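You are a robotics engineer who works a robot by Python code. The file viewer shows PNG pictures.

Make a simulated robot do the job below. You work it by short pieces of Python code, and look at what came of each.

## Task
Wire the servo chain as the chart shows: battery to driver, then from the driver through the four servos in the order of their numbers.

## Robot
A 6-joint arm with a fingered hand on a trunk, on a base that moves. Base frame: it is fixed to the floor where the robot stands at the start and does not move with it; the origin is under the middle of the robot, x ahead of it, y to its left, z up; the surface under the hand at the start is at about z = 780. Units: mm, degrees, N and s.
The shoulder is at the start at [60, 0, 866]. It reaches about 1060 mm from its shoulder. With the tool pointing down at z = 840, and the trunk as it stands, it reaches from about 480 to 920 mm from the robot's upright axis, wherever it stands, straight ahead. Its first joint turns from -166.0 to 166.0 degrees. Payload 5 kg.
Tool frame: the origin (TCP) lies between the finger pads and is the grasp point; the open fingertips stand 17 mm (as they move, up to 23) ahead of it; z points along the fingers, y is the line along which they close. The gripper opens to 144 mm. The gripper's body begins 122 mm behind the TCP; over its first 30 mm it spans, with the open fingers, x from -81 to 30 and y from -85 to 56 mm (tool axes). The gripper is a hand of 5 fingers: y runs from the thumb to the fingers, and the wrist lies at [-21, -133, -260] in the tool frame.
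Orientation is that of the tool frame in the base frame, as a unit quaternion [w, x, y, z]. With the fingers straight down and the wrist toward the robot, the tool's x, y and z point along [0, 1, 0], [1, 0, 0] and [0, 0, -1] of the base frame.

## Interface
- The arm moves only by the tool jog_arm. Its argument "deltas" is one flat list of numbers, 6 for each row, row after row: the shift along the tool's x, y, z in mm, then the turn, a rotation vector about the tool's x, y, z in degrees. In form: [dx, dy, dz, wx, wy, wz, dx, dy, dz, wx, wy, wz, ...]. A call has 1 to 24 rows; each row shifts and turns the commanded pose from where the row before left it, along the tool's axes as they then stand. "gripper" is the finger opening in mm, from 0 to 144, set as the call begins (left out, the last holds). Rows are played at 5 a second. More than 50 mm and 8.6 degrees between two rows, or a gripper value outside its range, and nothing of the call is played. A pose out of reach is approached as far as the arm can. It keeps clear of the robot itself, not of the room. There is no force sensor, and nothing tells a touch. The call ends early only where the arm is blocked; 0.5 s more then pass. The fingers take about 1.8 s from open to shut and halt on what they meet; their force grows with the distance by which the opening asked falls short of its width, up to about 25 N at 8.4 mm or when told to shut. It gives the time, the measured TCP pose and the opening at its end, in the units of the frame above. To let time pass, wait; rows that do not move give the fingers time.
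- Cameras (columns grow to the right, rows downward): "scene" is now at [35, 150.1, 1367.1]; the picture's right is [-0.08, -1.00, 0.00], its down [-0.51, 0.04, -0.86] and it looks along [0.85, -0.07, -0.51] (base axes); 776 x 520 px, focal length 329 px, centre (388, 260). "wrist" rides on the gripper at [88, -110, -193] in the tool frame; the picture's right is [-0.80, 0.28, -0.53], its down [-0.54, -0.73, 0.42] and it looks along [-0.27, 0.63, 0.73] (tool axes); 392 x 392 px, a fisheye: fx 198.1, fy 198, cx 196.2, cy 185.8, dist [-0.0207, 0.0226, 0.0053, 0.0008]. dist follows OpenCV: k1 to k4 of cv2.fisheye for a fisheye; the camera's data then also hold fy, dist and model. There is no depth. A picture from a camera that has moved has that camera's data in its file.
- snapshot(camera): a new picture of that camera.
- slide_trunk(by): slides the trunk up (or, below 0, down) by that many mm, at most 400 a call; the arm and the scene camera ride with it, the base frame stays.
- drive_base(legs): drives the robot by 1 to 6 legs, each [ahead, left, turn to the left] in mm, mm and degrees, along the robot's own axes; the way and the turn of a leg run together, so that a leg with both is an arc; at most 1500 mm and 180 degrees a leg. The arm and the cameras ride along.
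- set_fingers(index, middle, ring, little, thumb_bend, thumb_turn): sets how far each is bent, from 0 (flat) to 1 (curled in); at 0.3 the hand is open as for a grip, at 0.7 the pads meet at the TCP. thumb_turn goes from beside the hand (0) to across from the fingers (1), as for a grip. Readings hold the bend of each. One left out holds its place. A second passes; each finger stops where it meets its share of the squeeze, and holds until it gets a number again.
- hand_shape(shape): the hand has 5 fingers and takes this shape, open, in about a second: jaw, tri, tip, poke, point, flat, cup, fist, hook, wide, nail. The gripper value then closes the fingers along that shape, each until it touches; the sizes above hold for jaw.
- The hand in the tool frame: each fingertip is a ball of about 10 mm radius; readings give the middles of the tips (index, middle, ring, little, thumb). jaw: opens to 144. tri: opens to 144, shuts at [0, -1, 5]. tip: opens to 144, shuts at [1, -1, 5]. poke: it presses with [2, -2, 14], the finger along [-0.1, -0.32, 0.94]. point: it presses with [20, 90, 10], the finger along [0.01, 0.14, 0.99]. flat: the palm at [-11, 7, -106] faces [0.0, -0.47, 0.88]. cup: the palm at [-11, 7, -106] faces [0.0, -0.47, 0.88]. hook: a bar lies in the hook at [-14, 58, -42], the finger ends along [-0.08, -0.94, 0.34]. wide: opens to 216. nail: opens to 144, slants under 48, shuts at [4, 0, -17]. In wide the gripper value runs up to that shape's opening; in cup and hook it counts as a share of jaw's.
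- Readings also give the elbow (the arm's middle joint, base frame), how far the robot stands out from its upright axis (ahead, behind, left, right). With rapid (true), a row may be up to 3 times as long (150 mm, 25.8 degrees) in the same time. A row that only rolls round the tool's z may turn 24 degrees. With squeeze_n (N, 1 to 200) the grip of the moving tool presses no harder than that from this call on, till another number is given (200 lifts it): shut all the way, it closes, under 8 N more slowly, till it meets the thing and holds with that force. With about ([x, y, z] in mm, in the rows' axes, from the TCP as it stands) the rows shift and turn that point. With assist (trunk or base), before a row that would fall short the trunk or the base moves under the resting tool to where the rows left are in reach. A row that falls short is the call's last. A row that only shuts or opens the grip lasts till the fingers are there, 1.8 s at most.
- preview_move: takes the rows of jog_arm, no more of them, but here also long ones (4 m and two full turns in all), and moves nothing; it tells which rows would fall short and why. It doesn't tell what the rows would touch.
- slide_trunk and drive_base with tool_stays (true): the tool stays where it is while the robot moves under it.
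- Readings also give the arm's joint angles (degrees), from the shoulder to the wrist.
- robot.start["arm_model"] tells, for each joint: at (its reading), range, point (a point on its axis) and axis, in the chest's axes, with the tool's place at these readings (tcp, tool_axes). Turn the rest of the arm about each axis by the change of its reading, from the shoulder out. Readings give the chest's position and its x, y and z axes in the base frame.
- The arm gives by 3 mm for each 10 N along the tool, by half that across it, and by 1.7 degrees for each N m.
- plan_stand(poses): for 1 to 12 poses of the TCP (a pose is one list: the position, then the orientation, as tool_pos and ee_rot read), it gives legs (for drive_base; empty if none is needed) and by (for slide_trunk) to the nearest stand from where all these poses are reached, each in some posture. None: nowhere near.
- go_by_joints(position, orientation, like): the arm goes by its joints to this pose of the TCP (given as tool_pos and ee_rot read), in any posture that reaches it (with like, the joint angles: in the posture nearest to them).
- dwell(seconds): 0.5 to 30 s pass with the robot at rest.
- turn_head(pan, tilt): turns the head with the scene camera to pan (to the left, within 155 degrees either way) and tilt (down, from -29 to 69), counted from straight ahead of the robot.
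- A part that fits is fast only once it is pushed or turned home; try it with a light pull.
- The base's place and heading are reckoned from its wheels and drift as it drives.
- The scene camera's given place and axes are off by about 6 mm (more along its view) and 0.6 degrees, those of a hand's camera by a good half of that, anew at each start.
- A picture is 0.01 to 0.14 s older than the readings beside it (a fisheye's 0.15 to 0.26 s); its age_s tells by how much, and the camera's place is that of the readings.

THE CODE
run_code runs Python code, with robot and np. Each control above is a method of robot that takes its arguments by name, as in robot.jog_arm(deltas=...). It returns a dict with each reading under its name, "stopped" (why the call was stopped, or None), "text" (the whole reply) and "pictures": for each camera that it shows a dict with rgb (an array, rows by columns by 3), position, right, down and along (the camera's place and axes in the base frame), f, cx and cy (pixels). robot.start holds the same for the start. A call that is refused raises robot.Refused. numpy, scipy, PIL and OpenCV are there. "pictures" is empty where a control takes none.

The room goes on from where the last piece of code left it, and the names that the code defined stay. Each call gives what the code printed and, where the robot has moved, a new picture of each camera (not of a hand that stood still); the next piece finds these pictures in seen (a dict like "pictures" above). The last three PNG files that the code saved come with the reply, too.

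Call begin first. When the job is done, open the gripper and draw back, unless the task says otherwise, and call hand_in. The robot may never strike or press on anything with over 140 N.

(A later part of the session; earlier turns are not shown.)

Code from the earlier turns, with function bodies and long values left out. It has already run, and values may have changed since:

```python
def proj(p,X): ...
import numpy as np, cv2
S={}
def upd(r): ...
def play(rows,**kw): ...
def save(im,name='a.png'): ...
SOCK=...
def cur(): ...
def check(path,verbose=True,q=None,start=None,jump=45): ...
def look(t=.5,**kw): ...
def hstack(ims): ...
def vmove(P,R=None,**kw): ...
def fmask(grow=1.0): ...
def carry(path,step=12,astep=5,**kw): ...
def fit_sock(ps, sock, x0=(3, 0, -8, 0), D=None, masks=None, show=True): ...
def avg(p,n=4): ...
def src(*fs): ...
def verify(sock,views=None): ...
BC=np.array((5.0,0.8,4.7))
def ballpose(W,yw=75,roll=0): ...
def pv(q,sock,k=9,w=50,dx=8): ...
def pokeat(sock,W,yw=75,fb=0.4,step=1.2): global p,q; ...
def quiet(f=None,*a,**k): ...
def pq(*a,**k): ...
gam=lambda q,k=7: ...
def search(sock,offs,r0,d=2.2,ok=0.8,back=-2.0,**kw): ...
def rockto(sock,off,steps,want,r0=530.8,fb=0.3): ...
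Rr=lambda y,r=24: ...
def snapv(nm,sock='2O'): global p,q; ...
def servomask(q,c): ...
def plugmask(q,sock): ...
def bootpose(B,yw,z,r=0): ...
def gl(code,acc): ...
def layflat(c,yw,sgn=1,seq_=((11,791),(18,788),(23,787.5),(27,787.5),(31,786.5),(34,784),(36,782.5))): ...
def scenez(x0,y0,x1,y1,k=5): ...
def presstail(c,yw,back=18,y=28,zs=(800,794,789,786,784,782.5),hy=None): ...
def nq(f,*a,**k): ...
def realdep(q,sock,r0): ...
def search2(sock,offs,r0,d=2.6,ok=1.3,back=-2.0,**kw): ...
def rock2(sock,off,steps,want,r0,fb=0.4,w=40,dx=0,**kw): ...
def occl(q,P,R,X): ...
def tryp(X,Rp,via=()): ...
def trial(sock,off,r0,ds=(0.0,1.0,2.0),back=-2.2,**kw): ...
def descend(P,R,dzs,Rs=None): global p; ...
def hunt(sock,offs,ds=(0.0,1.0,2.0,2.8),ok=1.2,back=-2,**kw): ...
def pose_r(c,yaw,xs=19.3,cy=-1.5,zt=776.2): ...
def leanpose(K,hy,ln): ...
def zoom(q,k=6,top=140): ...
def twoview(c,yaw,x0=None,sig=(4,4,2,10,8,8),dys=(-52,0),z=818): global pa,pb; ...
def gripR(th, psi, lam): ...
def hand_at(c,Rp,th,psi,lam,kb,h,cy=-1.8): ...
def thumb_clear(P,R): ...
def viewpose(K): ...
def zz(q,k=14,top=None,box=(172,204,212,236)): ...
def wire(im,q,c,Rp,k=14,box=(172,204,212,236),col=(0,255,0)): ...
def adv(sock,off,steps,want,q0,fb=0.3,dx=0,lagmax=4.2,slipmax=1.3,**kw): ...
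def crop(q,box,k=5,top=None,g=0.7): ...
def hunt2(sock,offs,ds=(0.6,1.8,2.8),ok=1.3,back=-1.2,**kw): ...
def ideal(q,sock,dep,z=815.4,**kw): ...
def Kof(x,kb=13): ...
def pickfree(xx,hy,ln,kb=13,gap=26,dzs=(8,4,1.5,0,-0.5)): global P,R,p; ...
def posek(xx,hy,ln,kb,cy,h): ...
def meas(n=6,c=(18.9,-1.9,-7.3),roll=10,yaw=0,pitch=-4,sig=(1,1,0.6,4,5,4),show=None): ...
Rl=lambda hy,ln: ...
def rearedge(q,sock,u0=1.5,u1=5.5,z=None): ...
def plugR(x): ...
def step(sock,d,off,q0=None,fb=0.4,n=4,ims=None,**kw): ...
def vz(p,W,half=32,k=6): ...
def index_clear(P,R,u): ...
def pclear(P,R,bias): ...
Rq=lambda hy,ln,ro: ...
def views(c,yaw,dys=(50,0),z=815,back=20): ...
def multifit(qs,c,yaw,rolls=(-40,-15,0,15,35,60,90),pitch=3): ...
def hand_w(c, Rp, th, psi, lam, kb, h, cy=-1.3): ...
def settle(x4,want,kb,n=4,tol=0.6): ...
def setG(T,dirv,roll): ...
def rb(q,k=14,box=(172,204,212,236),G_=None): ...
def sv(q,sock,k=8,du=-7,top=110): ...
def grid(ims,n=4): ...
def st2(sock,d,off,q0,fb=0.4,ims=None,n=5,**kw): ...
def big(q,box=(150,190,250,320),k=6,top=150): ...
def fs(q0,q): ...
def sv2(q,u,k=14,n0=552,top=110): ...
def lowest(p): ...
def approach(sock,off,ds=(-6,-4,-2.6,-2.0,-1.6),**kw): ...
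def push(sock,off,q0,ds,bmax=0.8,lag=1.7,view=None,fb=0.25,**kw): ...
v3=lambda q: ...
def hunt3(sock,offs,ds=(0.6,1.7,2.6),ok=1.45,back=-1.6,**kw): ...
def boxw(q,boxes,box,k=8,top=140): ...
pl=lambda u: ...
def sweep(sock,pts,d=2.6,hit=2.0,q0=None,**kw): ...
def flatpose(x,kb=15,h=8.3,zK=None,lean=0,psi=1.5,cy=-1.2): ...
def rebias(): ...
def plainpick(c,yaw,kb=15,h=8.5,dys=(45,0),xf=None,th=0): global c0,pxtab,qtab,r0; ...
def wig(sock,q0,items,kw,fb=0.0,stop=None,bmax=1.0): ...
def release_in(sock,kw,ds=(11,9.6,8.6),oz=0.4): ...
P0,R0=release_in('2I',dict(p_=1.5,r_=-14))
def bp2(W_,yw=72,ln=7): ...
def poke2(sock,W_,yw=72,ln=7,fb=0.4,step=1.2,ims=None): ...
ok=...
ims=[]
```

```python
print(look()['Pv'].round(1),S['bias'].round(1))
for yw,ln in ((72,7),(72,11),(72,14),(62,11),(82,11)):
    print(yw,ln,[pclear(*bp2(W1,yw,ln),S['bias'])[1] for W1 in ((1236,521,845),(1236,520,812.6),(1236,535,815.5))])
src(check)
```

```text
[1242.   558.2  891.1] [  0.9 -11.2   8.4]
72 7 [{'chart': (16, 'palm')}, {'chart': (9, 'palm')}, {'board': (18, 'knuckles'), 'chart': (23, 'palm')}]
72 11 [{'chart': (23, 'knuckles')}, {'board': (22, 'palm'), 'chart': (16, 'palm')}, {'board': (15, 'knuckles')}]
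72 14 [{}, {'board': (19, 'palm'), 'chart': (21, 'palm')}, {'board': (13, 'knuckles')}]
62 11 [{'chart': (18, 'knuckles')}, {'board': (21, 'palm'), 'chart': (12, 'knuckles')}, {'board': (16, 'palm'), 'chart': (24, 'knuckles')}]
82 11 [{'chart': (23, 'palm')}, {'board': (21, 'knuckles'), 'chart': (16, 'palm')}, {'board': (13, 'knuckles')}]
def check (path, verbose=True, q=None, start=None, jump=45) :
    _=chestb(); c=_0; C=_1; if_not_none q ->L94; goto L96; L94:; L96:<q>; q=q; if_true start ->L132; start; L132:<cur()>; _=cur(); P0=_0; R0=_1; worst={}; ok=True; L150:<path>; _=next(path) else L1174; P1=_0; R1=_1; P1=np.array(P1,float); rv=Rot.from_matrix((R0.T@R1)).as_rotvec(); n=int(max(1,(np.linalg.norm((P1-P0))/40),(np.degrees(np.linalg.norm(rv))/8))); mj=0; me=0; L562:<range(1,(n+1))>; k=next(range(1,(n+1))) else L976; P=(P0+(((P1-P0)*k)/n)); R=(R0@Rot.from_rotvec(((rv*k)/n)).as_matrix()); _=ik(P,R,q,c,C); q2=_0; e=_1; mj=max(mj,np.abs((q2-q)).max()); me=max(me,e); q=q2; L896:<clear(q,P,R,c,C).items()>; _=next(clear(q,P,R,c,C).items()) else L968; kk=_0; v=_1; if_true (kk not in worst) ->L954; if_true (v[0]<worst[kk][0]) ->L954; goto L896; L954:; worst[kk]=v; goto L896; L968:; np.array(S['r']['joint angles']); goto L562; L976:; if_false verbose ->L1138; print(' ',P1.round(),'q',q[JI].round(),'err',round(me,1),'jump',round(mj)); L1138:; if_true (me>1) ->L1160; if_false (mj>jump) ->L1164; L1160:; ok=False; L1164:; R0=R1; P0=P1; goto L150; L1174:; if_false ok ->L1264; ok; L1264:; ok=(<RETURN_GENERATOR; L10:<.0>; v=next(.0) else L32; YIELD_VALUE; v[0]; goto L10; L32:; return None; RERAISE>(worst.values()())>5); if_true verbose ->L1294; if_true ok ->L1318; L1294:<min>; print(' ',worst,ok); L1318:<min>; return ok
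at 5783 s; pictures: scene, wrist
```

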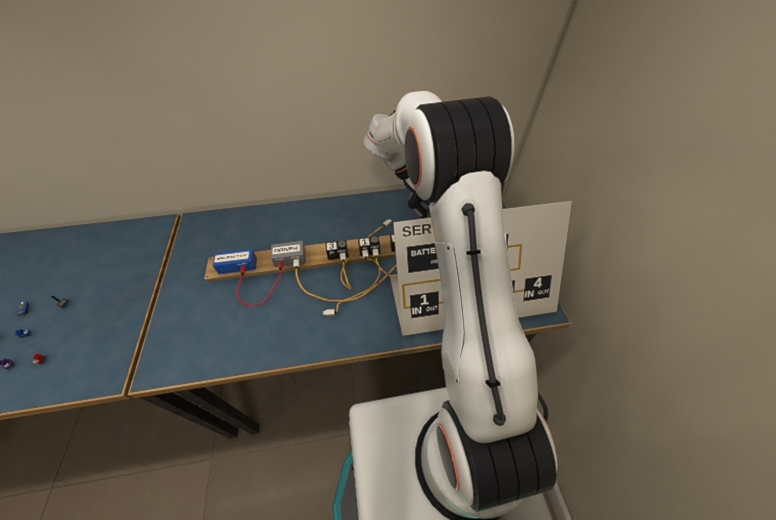

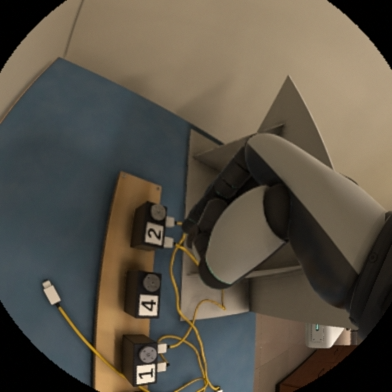

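```python
def bp2(W_,yw=74,ln=12):
    R=Rl(yw,ln); return np.array(W_,float)-R@BC,R
poke2.__defaults__=(74,12,0.4,1.2,None)
with quiet():
    vmove(*bp2((1238,545,875)),step=8,astep=3); rebias(); vmove(*bp2((1236,524,850)),step=8); rebias()
ims=[]
for z in (838,830,824,819): e=poke2('2I',(1236,521,z),step=3,fb=0.7,ims=ims)
save(grid(ims,4),'a.png')
```

```text
[1236  521  838] err [-0.75  1.24  0.33] ball [1235.2  524.   839.6] 2
[1236  521  830] err [-0.24  0.49 -0.09] ball [1235.7  523.3  831.2] 2
[1236  521  824] err [-0.25  1.11  0.21] ball [1235.7  523.9  825.5] 2
[1236  521  819] err [0.71 0.69 0.35] ball [1235.6  521.2  820.3] 2
at 5794 s; pictures: scene, wrist, a.png
```

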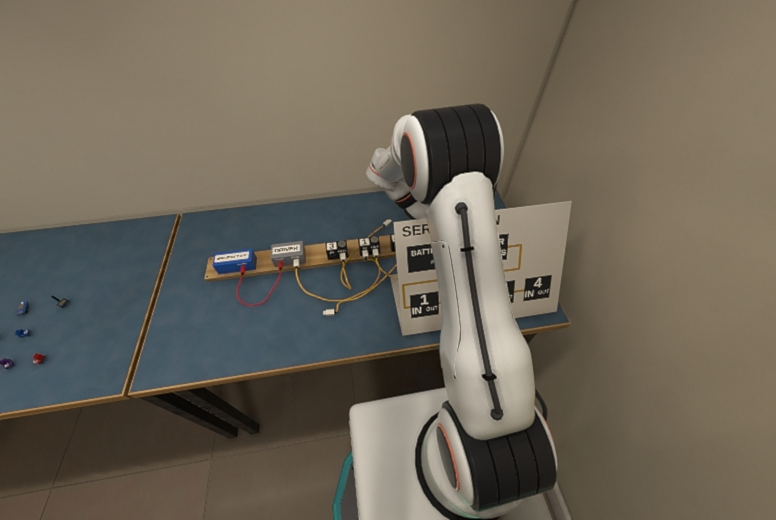

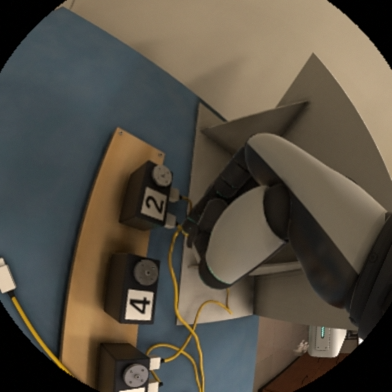

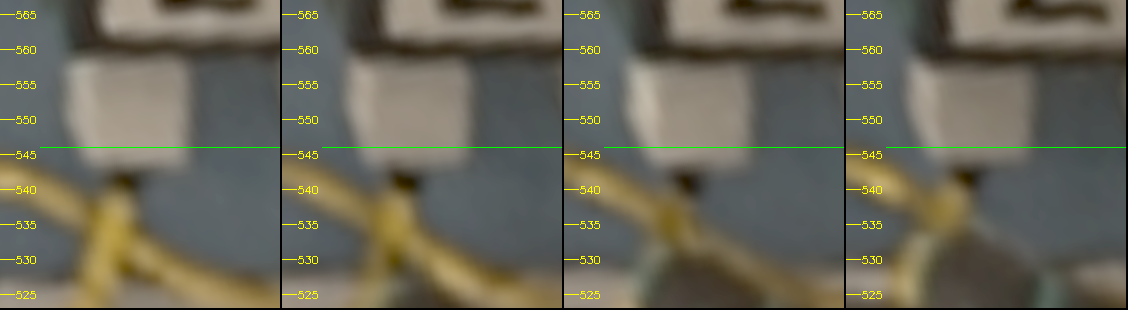

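```python
ims=[]
for n_,z in ((521,815.5),(522,813),(525,812.8),(527.5,813),(529.5,813.6),(531.5,814.4),(533.5,815.2),(535,815.6)):
    e=poke2('2I',(1235.8,n_,z),step=1.5,fb=0.4 if n_<528 else 0.15,ims=ims)
    if e[1]<-4: break
save(grid(ims,4),'a.png')
```

```text
[1235.8  521.   815.5] err [-0.57  1.1   0.15] ball [1233.4  521.7  816.8] 2
[1235.8  522.   813. ] err [0.49 0.85 0.2 ] ball [1232.4  524.3  815.4] 2
[1235.8  525.   812.8] err [0.35 0.8  0.43] ball [1234.9  525.7  814.2] 2
[1235.8  527.5  813. ] err [ 0.48 -0.27  0.45] ball [1236.   526.4  815.4] 2
[1235.8  529.5  813.6] err [-0.05  0.09 -0.2 ] ball [1235.5  529.2  813.9] 2
[1235.8  531.5  814.4] err [ 1.08  0.01 -0.54] ball [1236.6  531.7  815.3] 2
[1235.8  533.5  815.2] err [ 0.01  1.05 -0.21] ball [1237.6  532.7  815.7] 2
[1235.8  535.   815.6] err [ 0.86  0.06 -0.81] ball [1238.5  533.2  815.4] 2
at 5811 s; pictures: scene, wrist, a.png
```

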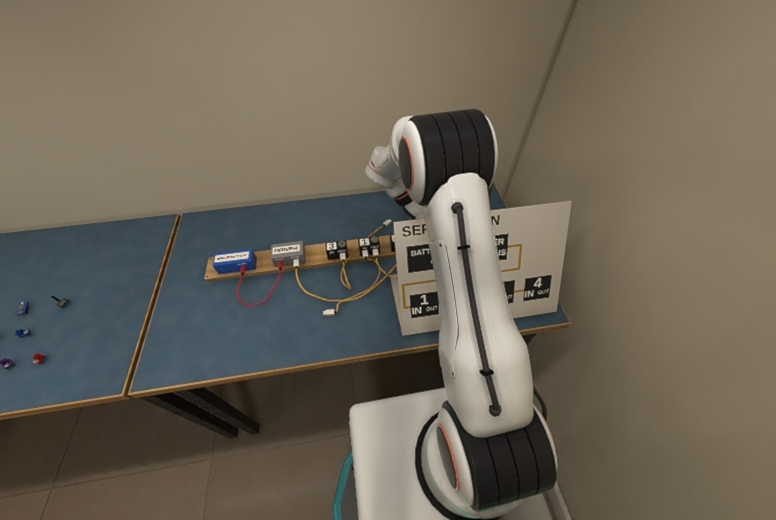

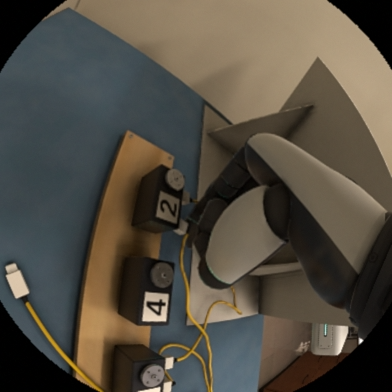

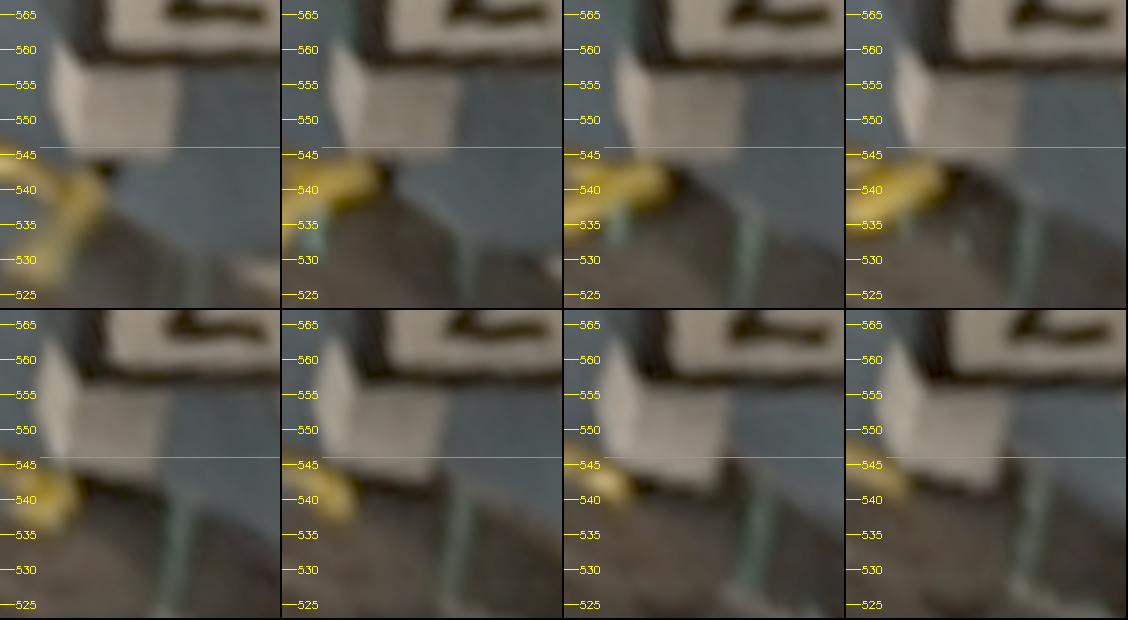

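```python
ims=[]
for u_,n_,z in ((1237.3,535,815.8),(1238.8,535.2,816.2),(1240.3,535.5,816.6)):
    e=poke2('2I',(u_,n_,z),step=1.0,fb=0.0,ims=ims)
q=avg(look(),5)
save(grid(ims,4),'a.png'); save(zz(q,k=12,top=110,box=(165,205,205,245)),'b.png')
```

```text
[1237.3  535.   815.8] err [-0.16  0.59 -0.69] ball [1239.   533.7  815.8] 2
[1238.8  535.2  816.2] err [-0.11  0.42 -0.85] ball [1240.5  533.8  816. ] 2
[1240.3  535.5  816.6] err [0.03 0.93 0.18] ball [1242.2  534.6  817.4] 2
at 5815 s; pictures: scene, wrist, a.png, b.png
```

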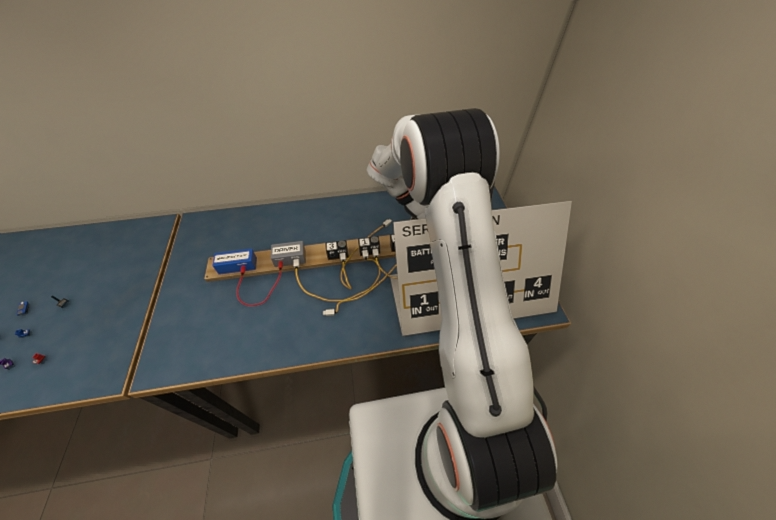

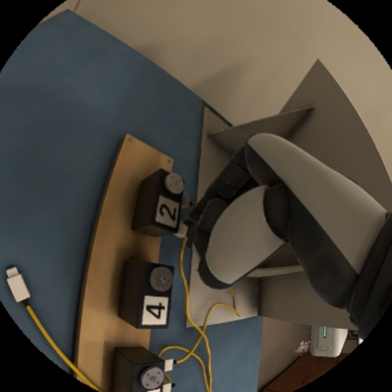

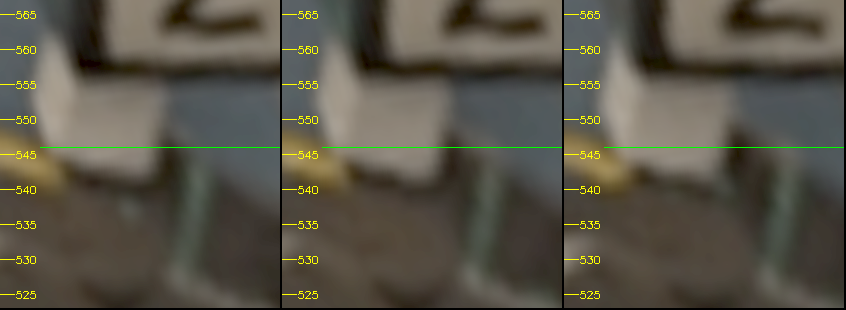

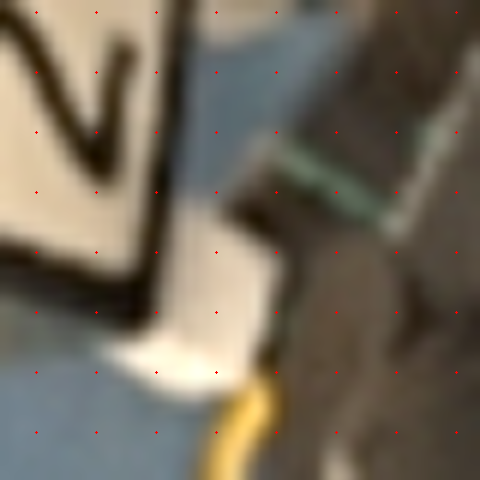

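```python
ims=[]; zs=[]
for u_,n_,z in ((1240.5,537,816.8),(1240.8,538.5,816.8),(1241,540,816.8)):
    e=poke2('2I',(u_,n_,z),step=1.0,fb=0.0,ims=ims); zs.append(zz(avg(look(),3),k=8,top=110,box=(165,205,205,245)))
    if e[1]<-2.5: break
save(grid(ims,4),'a.png'); save(hstack(zs),'b.png')
```

```text
[1240.5  537.   816.8] err [ 0.11  1.24 -0.05] ball [1243.5  537.1  817. ] 2
[1240.8  538.5  816.8] err [0.35 0.54 0.13] ball [1244.   537.9  817.2] 2
[1241.   540.   816.8] err [ 0.7   0.71 -0.84] ball [1244.9  539.5  816.3] 2
at 5820 s; pictures: scene, wrist, a.png, b.png
```

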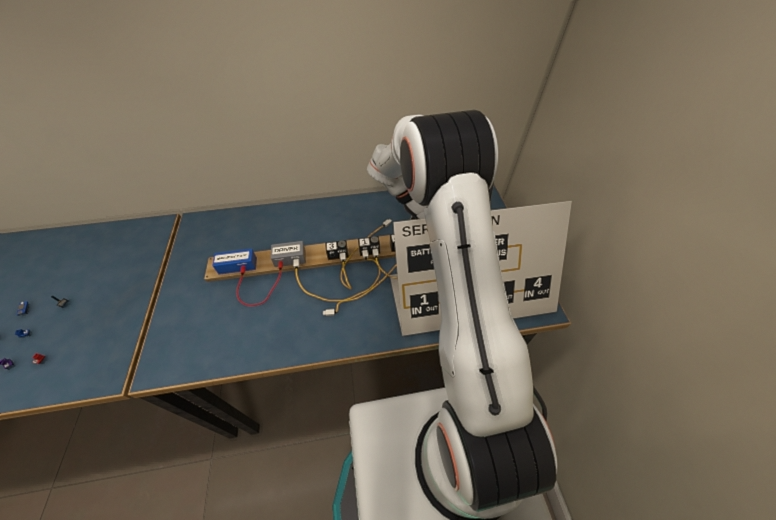

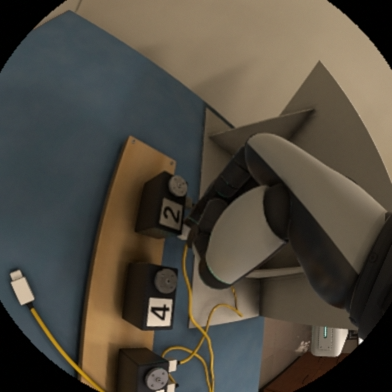

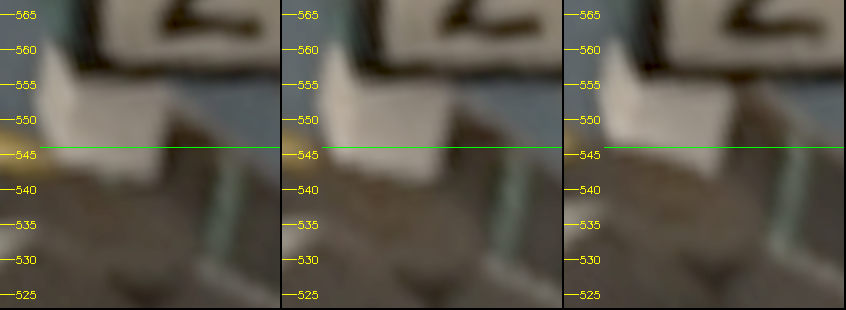

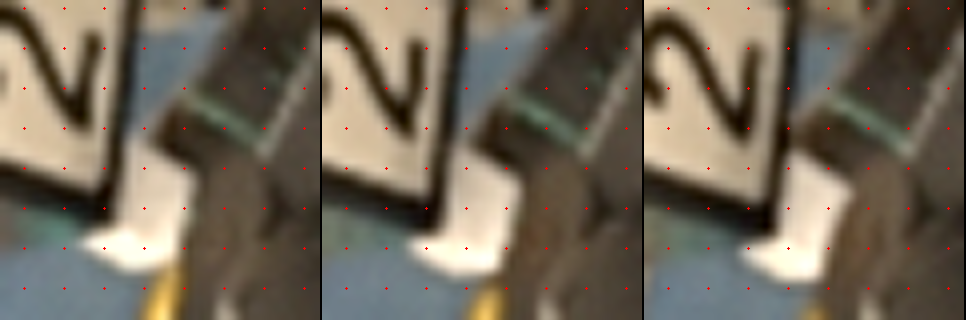

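```python
qin=avg(look(),4); fin=np.array(S['r']['fingertips'][0])
ims=[]
for u_,n_,z in ((1242,536,816.8),(1243,530,816.8),(1243,522,817)):
    e=poke2('2I',(u_,n_,z),step=1.5,fb=0.0,ims=ims)
q=avg(look(),6); f=np.array(S['r']['fingertips'][0]); print(S['r']['fingertips'])
def ballov(q,c,k=12,box=(165,200,215,245),r=10):
    im=np.ascontiguousarray(zz(q,k=k,top=110,box=box)); X=q['Pv']+q['Rv']@np.array(c,float)
    d=X-q['position']; d/=np.linalg.norm(d); a=np.cross(d,[0,0,1.]); a/=np.linalg.norm(a); b=np.cross(d,a)
    pts=np.array([X+r*(np.cos(t)*a+np.sin(t)*b) for t in np.linspace(0,2*np.pi,40)]); uv=proj(q,pts)
    cv2.polylines(im,[((uv-[box[0],box[1]]+0.5)*k).astype(np.int32)],True,(0,255,0),1); return im
save(grid(ims,4),'a.png'); save(hstack([ballov(qin,BC),ballov(q,BC)]),'b.png')
```

```text
[1242.   536.   816.8] err [1.23 0.97 0.12] ball [1242.5  536.7  816.7] 2
[1243.   530.   816.8] err [0.13 0.6  0.54] ball [1242.4  530.3  817.1] 2
[1243  522  817] err [-0.16  0.41 -0.45] ball [1242.1  522.1  816.3] 2
[[3.3, 0.6, 5.5], [-13.3, -4.8, -66.5], [-34.4, -9.4, -77.4], [-52.6, -11.5, -88.5], [8.8, -3.4, -58.0]]
at 5827 s; pictures: scene, wrist, a.png, b.png
```

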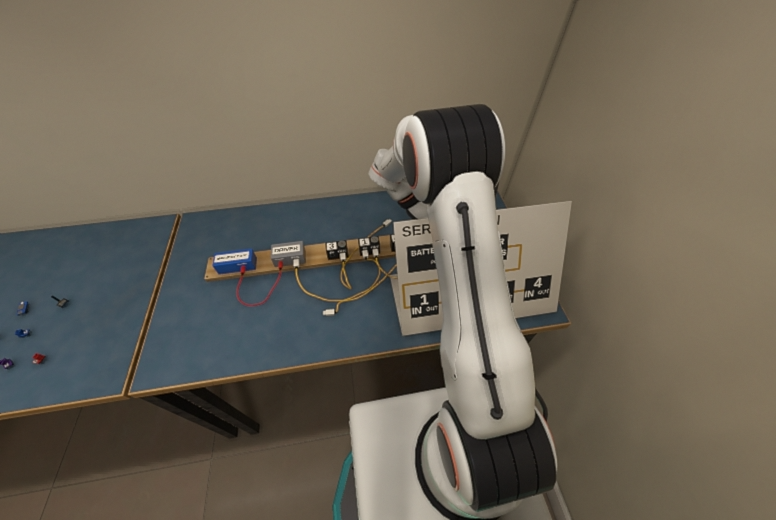

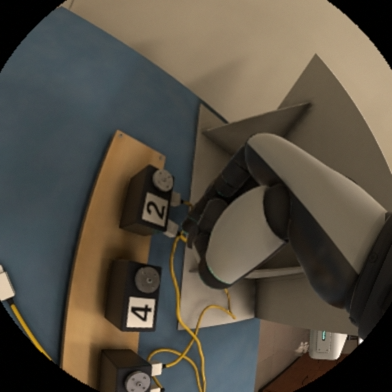

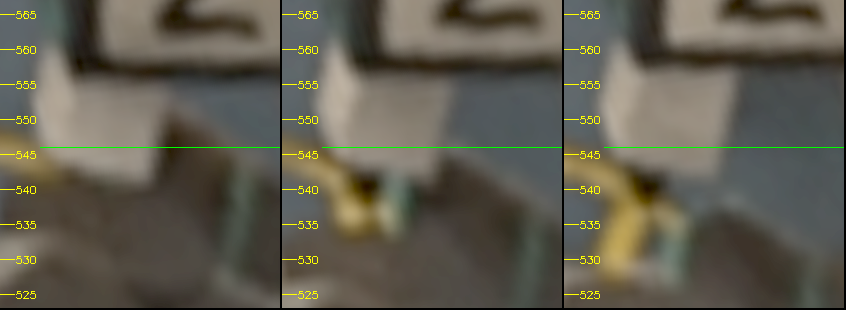

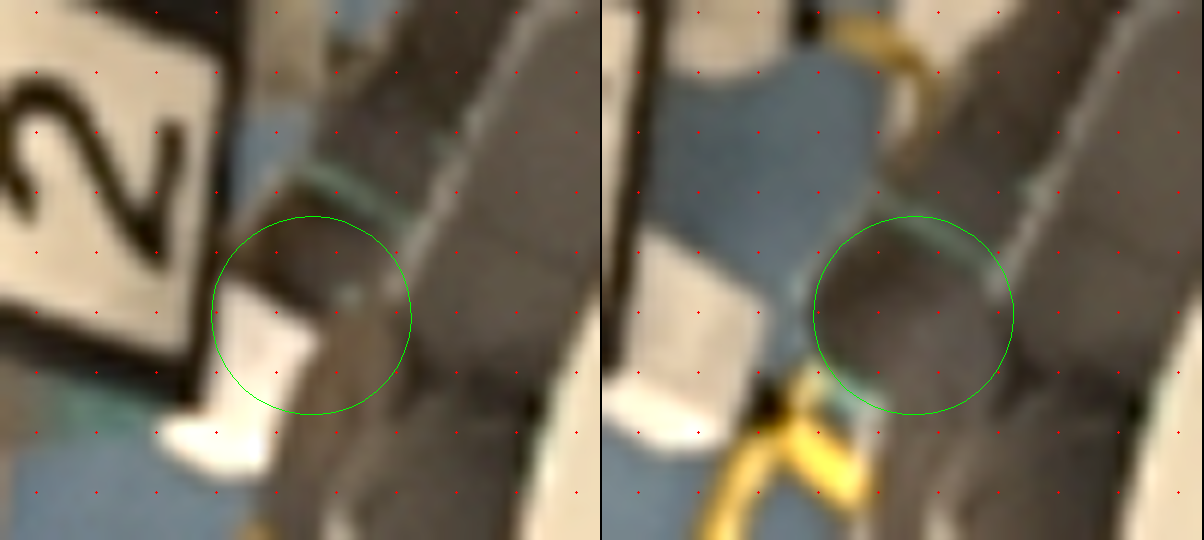

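```python
ims=[]; zs=[]
with quiet():
    vmove(*bp2((1243,520,830)),step=4); vmove(*bp2((1226.5,520,830)),step=5)
for u_,n_,z in ((1226.5,520,822),(1226.5,521,816),(1227,524,813.5),(1228.5,526.5,813.3),(1230.5,527.8,813.3),(1232.5,528.6,813.5)):
    e=poke2('2I',(u_,n_,z),step=1.5,fb=0.4,ims=ims); zs.append(ballov(avg(look(),3),BC,k=7))
save(grid(ims,3),'a.png'); save(grid(zs,3),'b.png')
```

```text
[1226.5  520.   822. ] err [-0.29  1.21  1.23] ball [1225.7  521.2  824.1] 2
[1226.5  521.   816. ] err [-0.64  1.15  1.58] ball [1223.9  522.5  819. ] 2
[1227.   524.   813.5] err [-0.41  1.37 -0.11] ball [1224.1  525.5  815.2] 2
[1228.5  526.5  813.3] err [-0.26  0.94 -0.09] ball [1228.2  526.5  814.9] 2
[1230.5  527.8  813.3] err [-0.53 -0.13  0.06] ball [1230.   527.3  814.2] 2
[1232.5  528.6  813.5] err [ 1.13 -0.29  0.14] ball [1230.8  529.9  815.8] 2
at 5844 s; pictures: scene, wrist, a.png, b.png
```

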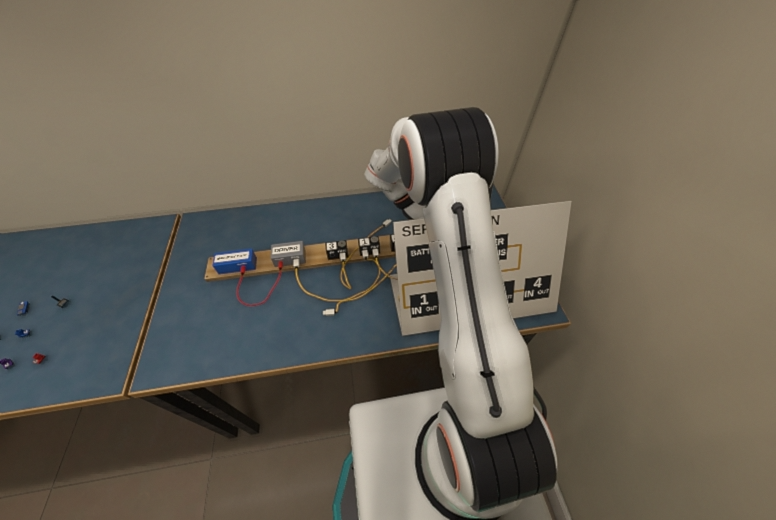

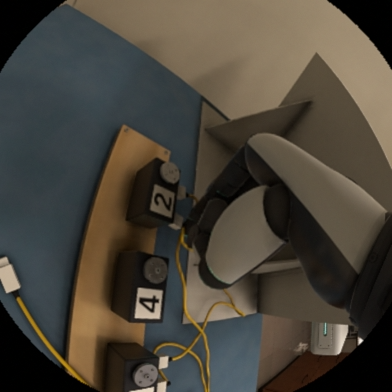

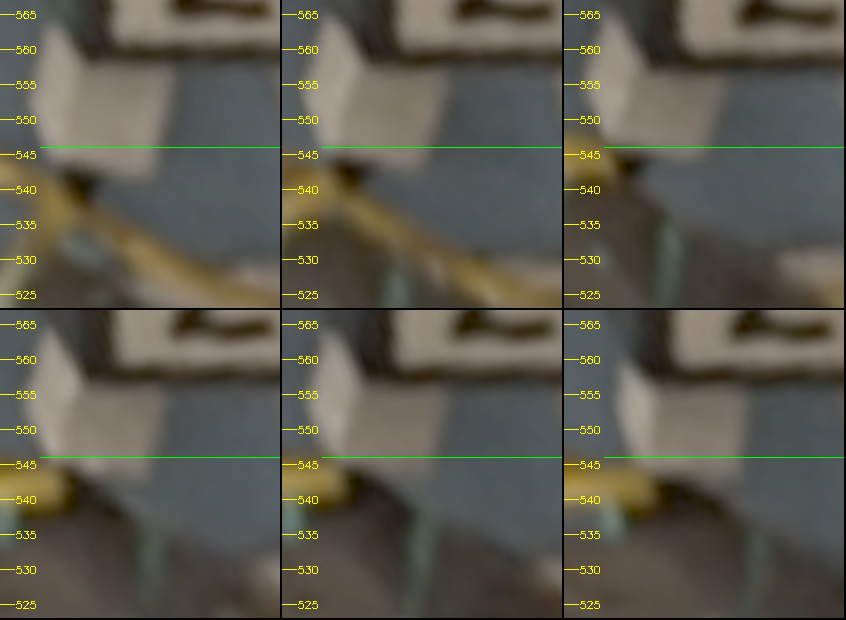

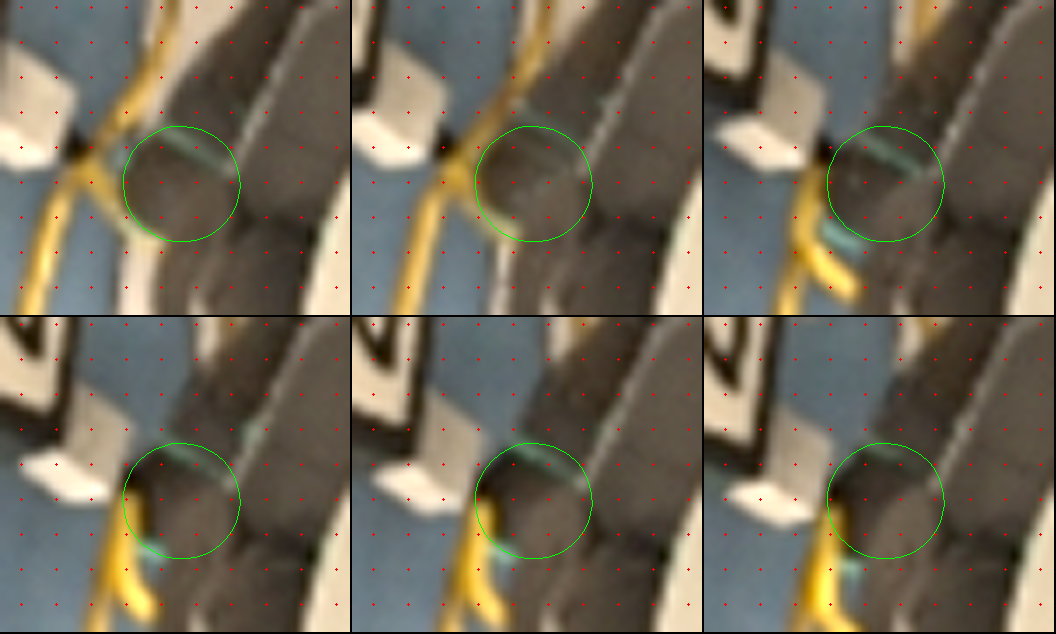

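```python
ims=[]; zs=[]
for u_,n_,z in ((1232.5,530.2,813.8),(1232.7,531.8,814.2),(1232.9,533.4,814.6)):
    e=poke2('2I',(u_,n_,z),step=1.0,fb=0.0,ims=ims); zs.append(ballov(avg(look(),3),BC,k=7))
save(grid(ims,3),'a.png'); save(grid(zs,3),'b.png')
```

```text
[1232.5  530.2  813.8] err [ 1.1  -4.84 -0.56] ball [1230.2  528.2  814.7] 2
[1232.7  531.8  814.2] err [ 1.25 -6.13 -1.39] ball [1230.5  528.5  814.3] 2
[1232.9  533.4  814.6] err [ 0.8  -7.32 -1.17] ball [1229.5  528.5  814.9] 2
at 5849 s; pictures: scene, wrist, a.png, b.png
```

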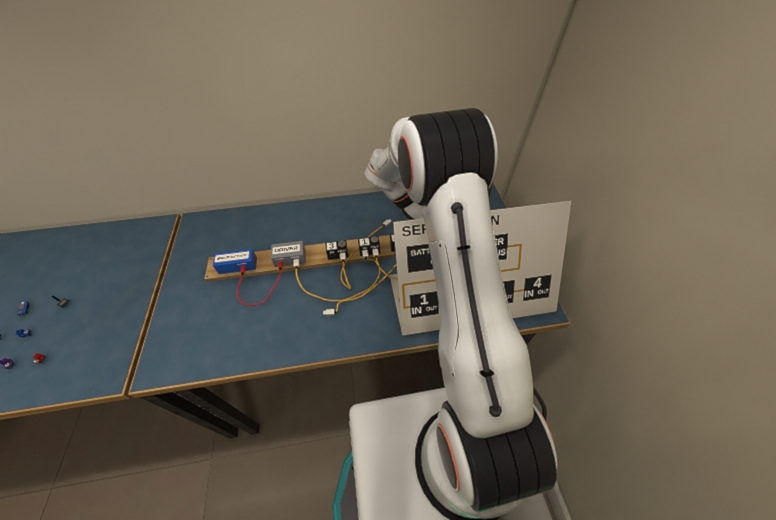

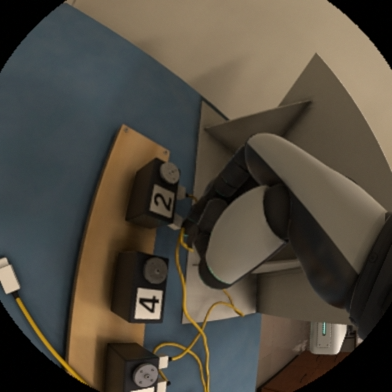

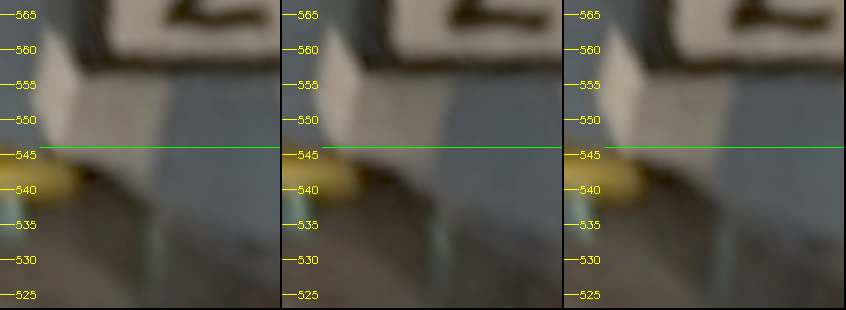

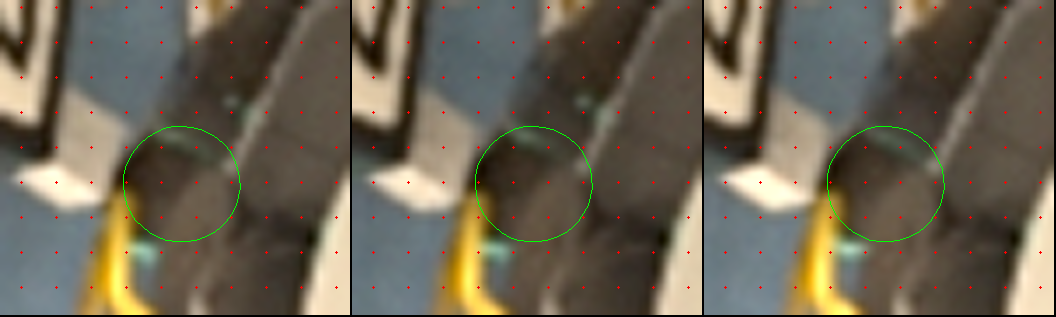

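```python
print(S['r']['stopped']); print(cur()[0].round(1),S['cmd'][0].round(1),S['bias'].round(1)); src(vmove); src(play)
ims=[]
e=poke2('2I',(1232.9,531,814.6),step=1.5,fb=0.0,ims=ims); print(S['r']['stopped'])
e=poke2('2I',(1232.9,528.5,814.6),step=1.5,fb=0.0,ims=ims)
q=avg(look(),4)
save(grid(ims,3),'a.png'); save(cv2.resize(q['rgb'][130:330,100:300],None,fx=5,fy=5,interpolation=cv2.INTER_CUBIC),'b.png')
```

```text
None
[1232.4  522.   818.8] [1230.8  542.7  811.1] [  0.3 -12.9   9.1]
def vmove (P, R=None, **kw) :
    return move(*((np.array(P,float)-S['bias']),R),**kw)
def play (rows, **kw) :
    L46:<range(0,len(rows),24)>; i=next(range(0,len(rows),24)) else L262; L124:<rows[i:(i+24)]>; row=next(rows[i:(i+24)]) else L174; L134:<row>; x=next(row) else L166; goto L134; L166:<float(x)>; float(x); goto L124; L174:<row>; row; x=(); row='deltas'; r=?(?(*upd,**{robot.jog_arm,x}+*kw)); if_true r['stopped'] ->L226; goto L46; L226:; print('STOPPED',r['stopped']); return r; L262:; return r; SWAP; SWAP; x=?; row=?; RERAISE
[1232.9  531.   814.6] err [ 0.94 -5.19 -0.87] ball [1229.6  528.3  815.2] 2
None
[1232.9  528.5  814.6] err [ 0.81 -3.15 -0.77] ball [1229.2  527.8  815.9] 2
at 5852 s; pictures: scene, wrist, a.png, b.png
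```

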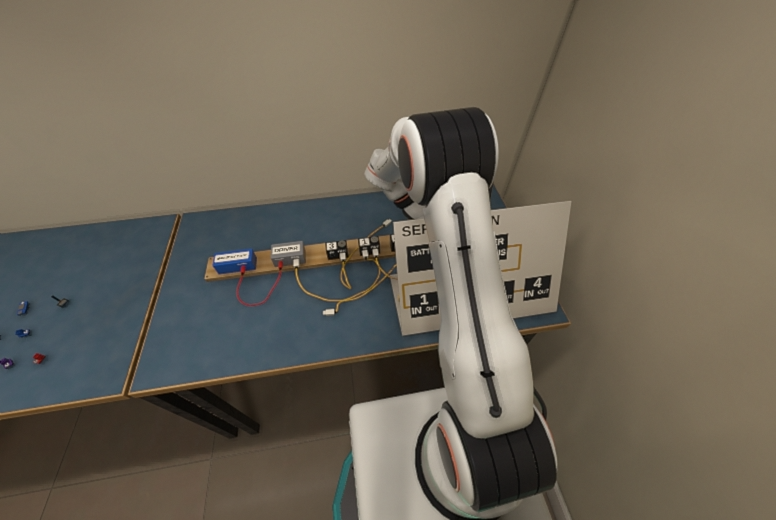

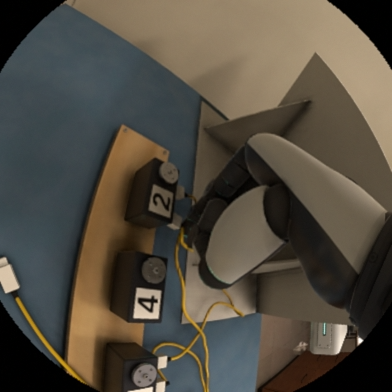

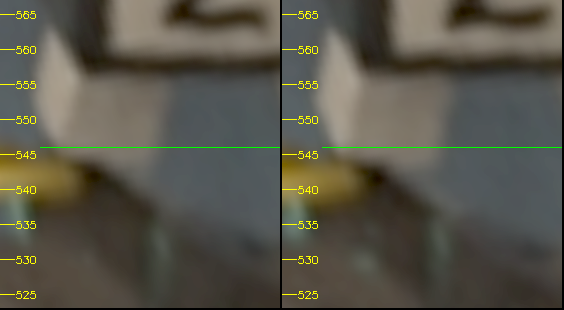

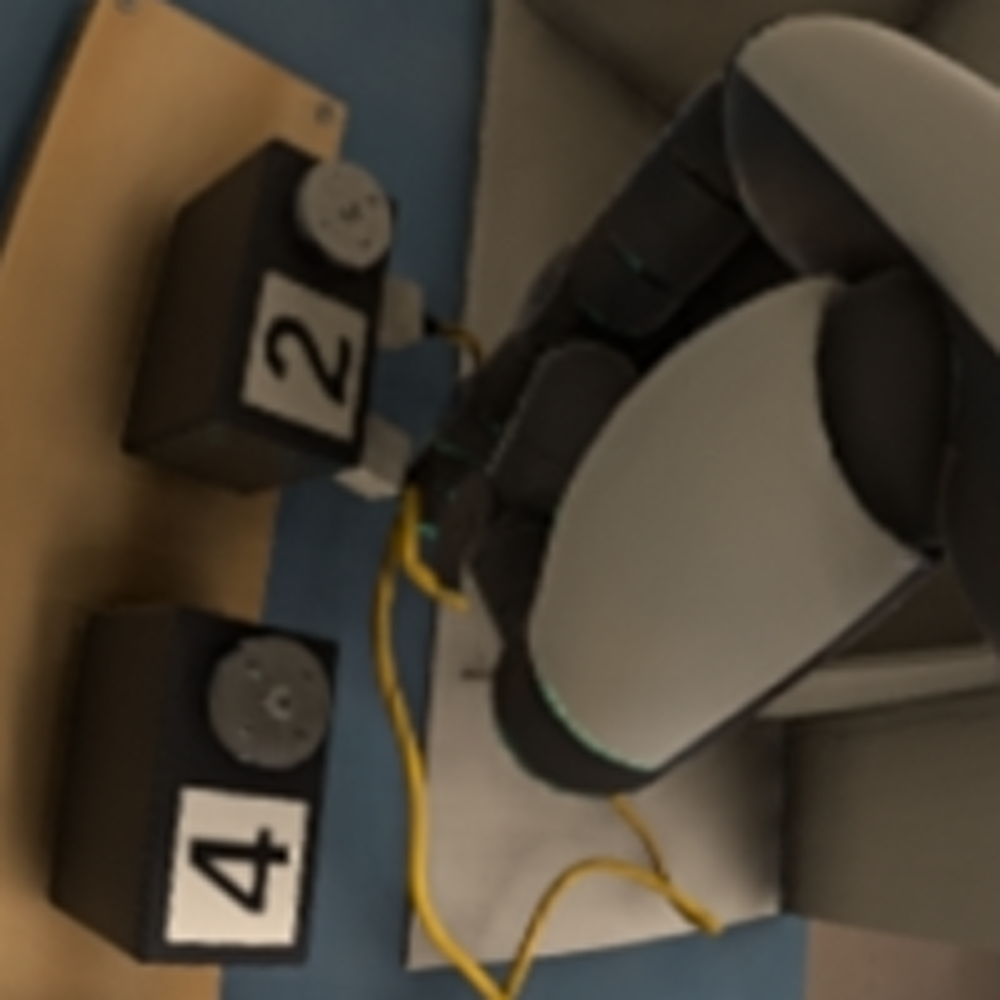

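```python
ims=[]
for u_,n_,z in ((1234.3,529.5,815.2),(1235.7,529.8,815.9),(1237,530.2,816.6),(1238,530.8,817.2)):
    e=poke2('2I',(u_,n_,z),step=1.0,fb=0.0,ims=ims)
save(grid(ims,4),'a.png'); save(ballov(avg(look(),4),BC),'b.png')
```

```text
[1234.3  529.5  815.2] err [ 0.22 -4.03 -0.82] ball [1230.   527.9  816.4] 2
[1235.7  529.8  815.9] err [ 0.4  -4.82 -1.33] ball [1230.6  528.   817.6] 2
[1237.   530.2  816.6] err [-0.18 -4.19 -1.08] ball [1231.3  529.2  818.6] 2
[1238.   530.8  817.2] err [-0.06 -3.93 -0.76] ball [1231.2  529.7  819.3] 2
at 5858 s; pictures: scene, wrist, a.png, b.png
```

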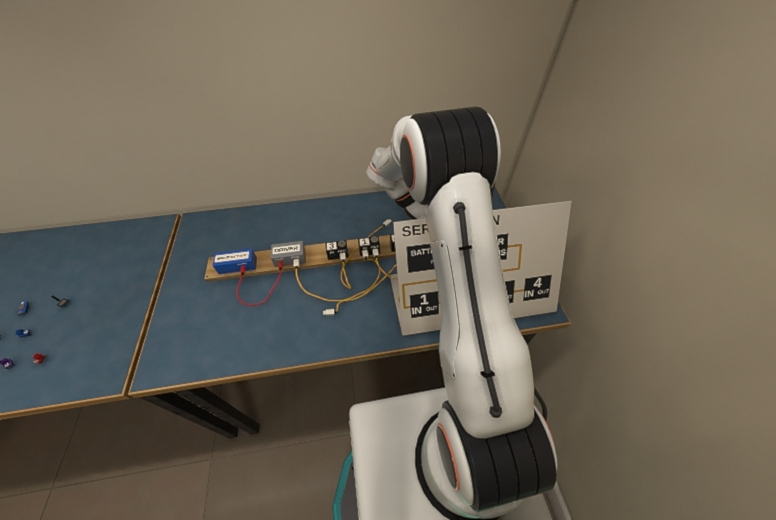

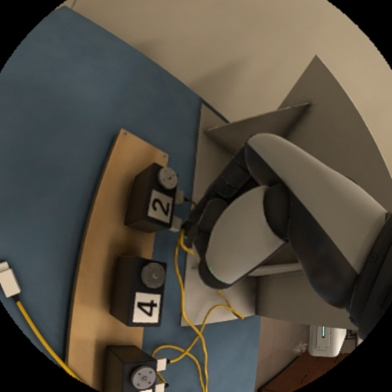

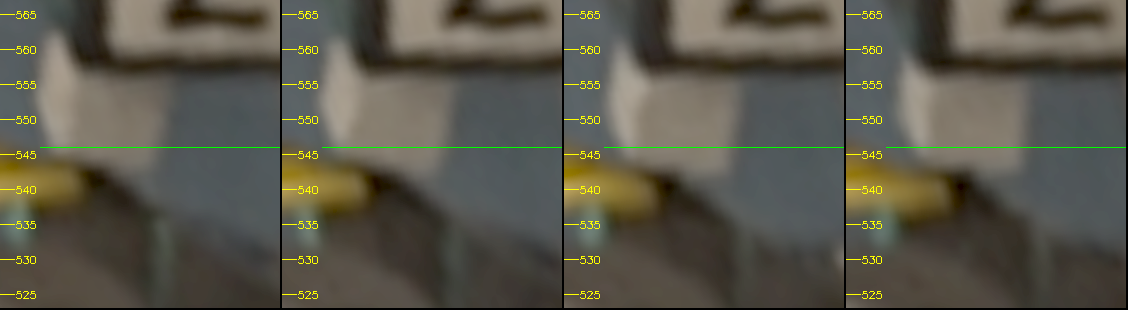

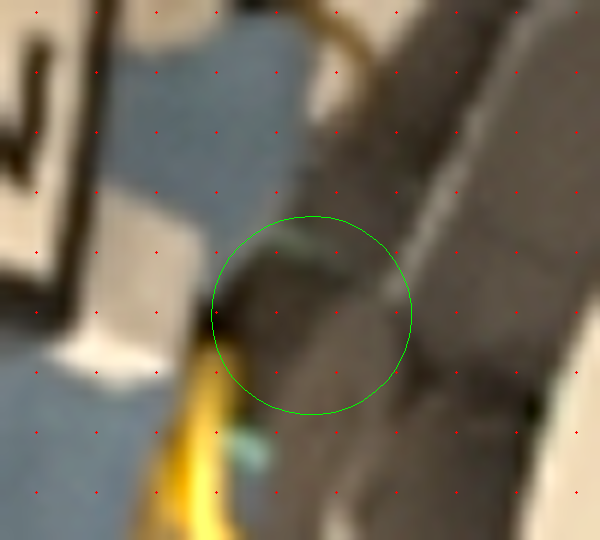

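```python
ims=[]
for u_,n_,z in ((1239,531.5,817.3),(1239.6,532.7,817.3),(1239.3,533.9,817.0),(1239.6,535,817.6)):
    e=poke2('2I',(u_,n_,z),step=1.0,fb=0.0,ims=ims)
    if e[1]<-7: break
save(grid(ims,4),'a.png'); save(ballov(avg(look(),4),BC),'b.png')
```

```text
[1239.   531.5  817.3] err [ 0.93 -3.6  -1.18] ball [1233.5  530.2  818.4] 2
[1239.6  532.7  817.3] err [ 0.64 -3.83 -1.45] ball [1235.9  531.1  818.5] 2
[1239.3  533.9  817. ] err [ 0.88 -5.02 -1.58] ball [1235.8  531.1  818.1] 2
[1239.6  535.   817.6] err [ 0.5  -5.64 -2.02] ball [1235.8  531.8  817.9] 2
at 5863 s; pictures: scene, wrist, a.png, b.png
```

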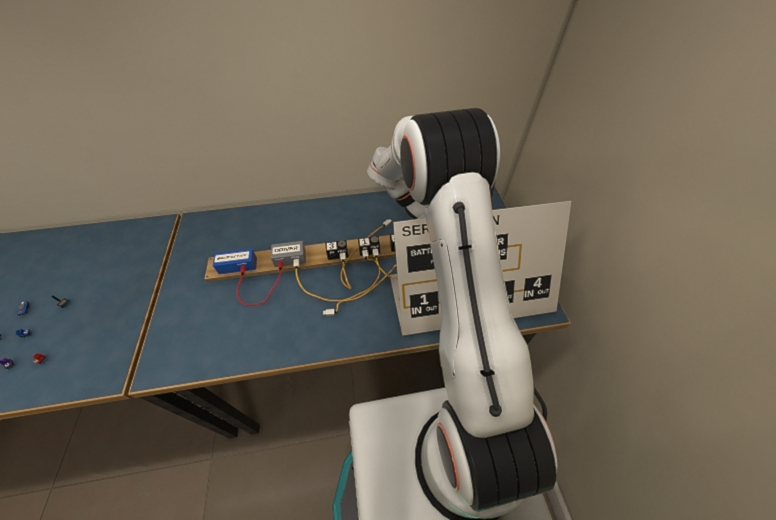

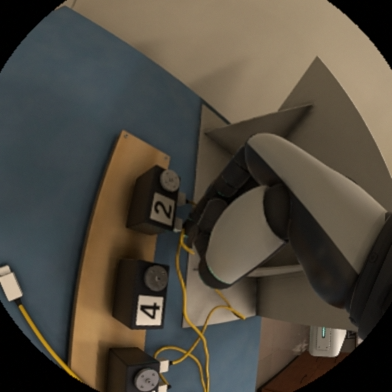

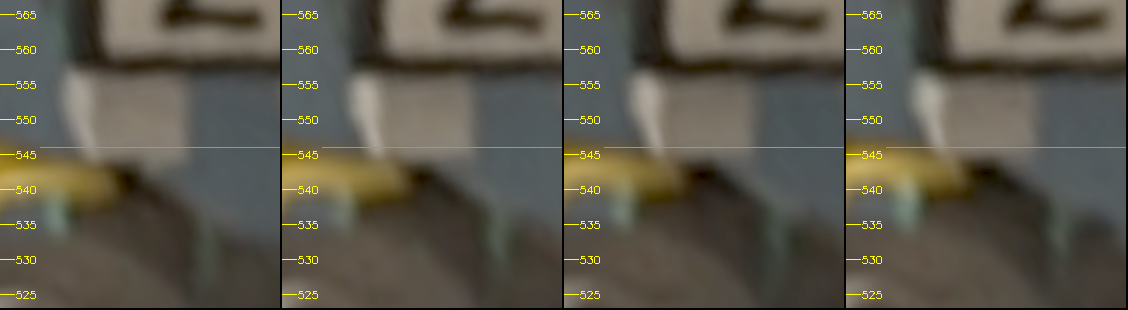

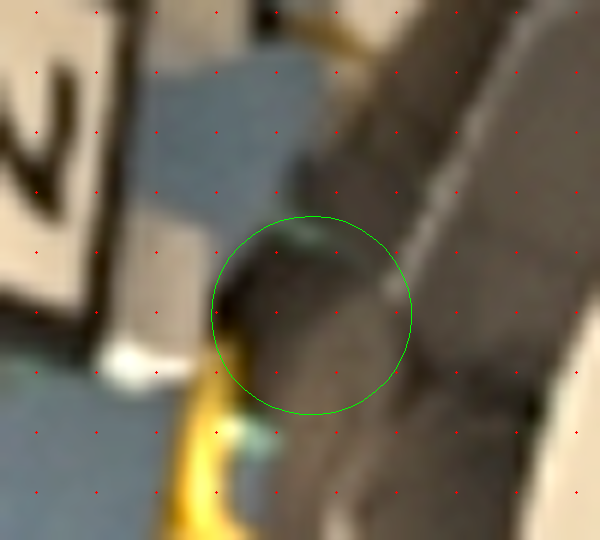

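```python
ims=[]
for u_,n_,z in ((1239.3,536,818.4),(1239.7,536.8,817.6),(1239.2,537.4,818.4),(1239.5,537.4,817.8)):
    e=poke2('2I',(u_,n_,z),step=1.0,fb=0.0,ims=ims)
    if e[1]<-7.8: break
for u_,n_,z in ((1239,534.5,817.3),(1238.5,531.5,816.5),(1237.5,528,816),(1237,523,817)):
    e=poke2('2I',(u_,n_,z),step=1.5,fb=0.0,ims=ims)
save(grid(ims,4),'a.png')
```

```text
[1239.3  536.   818.4] err [ 0.34 -6.12 -1.83] ball [1235.4  531.8  817.9] 2
[1239.7  536.8  817.6] err [ 0.34 -6.86 -1.46] ball [1235.8  531.9  817.4] 2
[1239.2  537.4  818.4] err [ 0.41 -7.28 -2.18] ball [1235.4  532.1  817.5] 2
[1239.5  537.4  817.8] err [ 0.04 -7.31 -1.57] ball [1235.3  532.1  817.5] 2
[1239.   534.5  817.3] err [ 0.28 -4.64 -1.38] ball [1235.1  531.8  817.2] 2
[1238.5  531.5  816.5] err [ 1.35 -2.79 -0.81] ball [1234.3  532.   819.1] 2
[1237.5  528.   816. ] err [ 1.55 -1.01 -1.14] ball [1232.8  530.5  817.2] 2
[1237  523  817] err [0.16 1.05 0.69] ball [1227.6  529.2  822. ] 2
at 5873 s; pictures: scene, wrist, a.png
```

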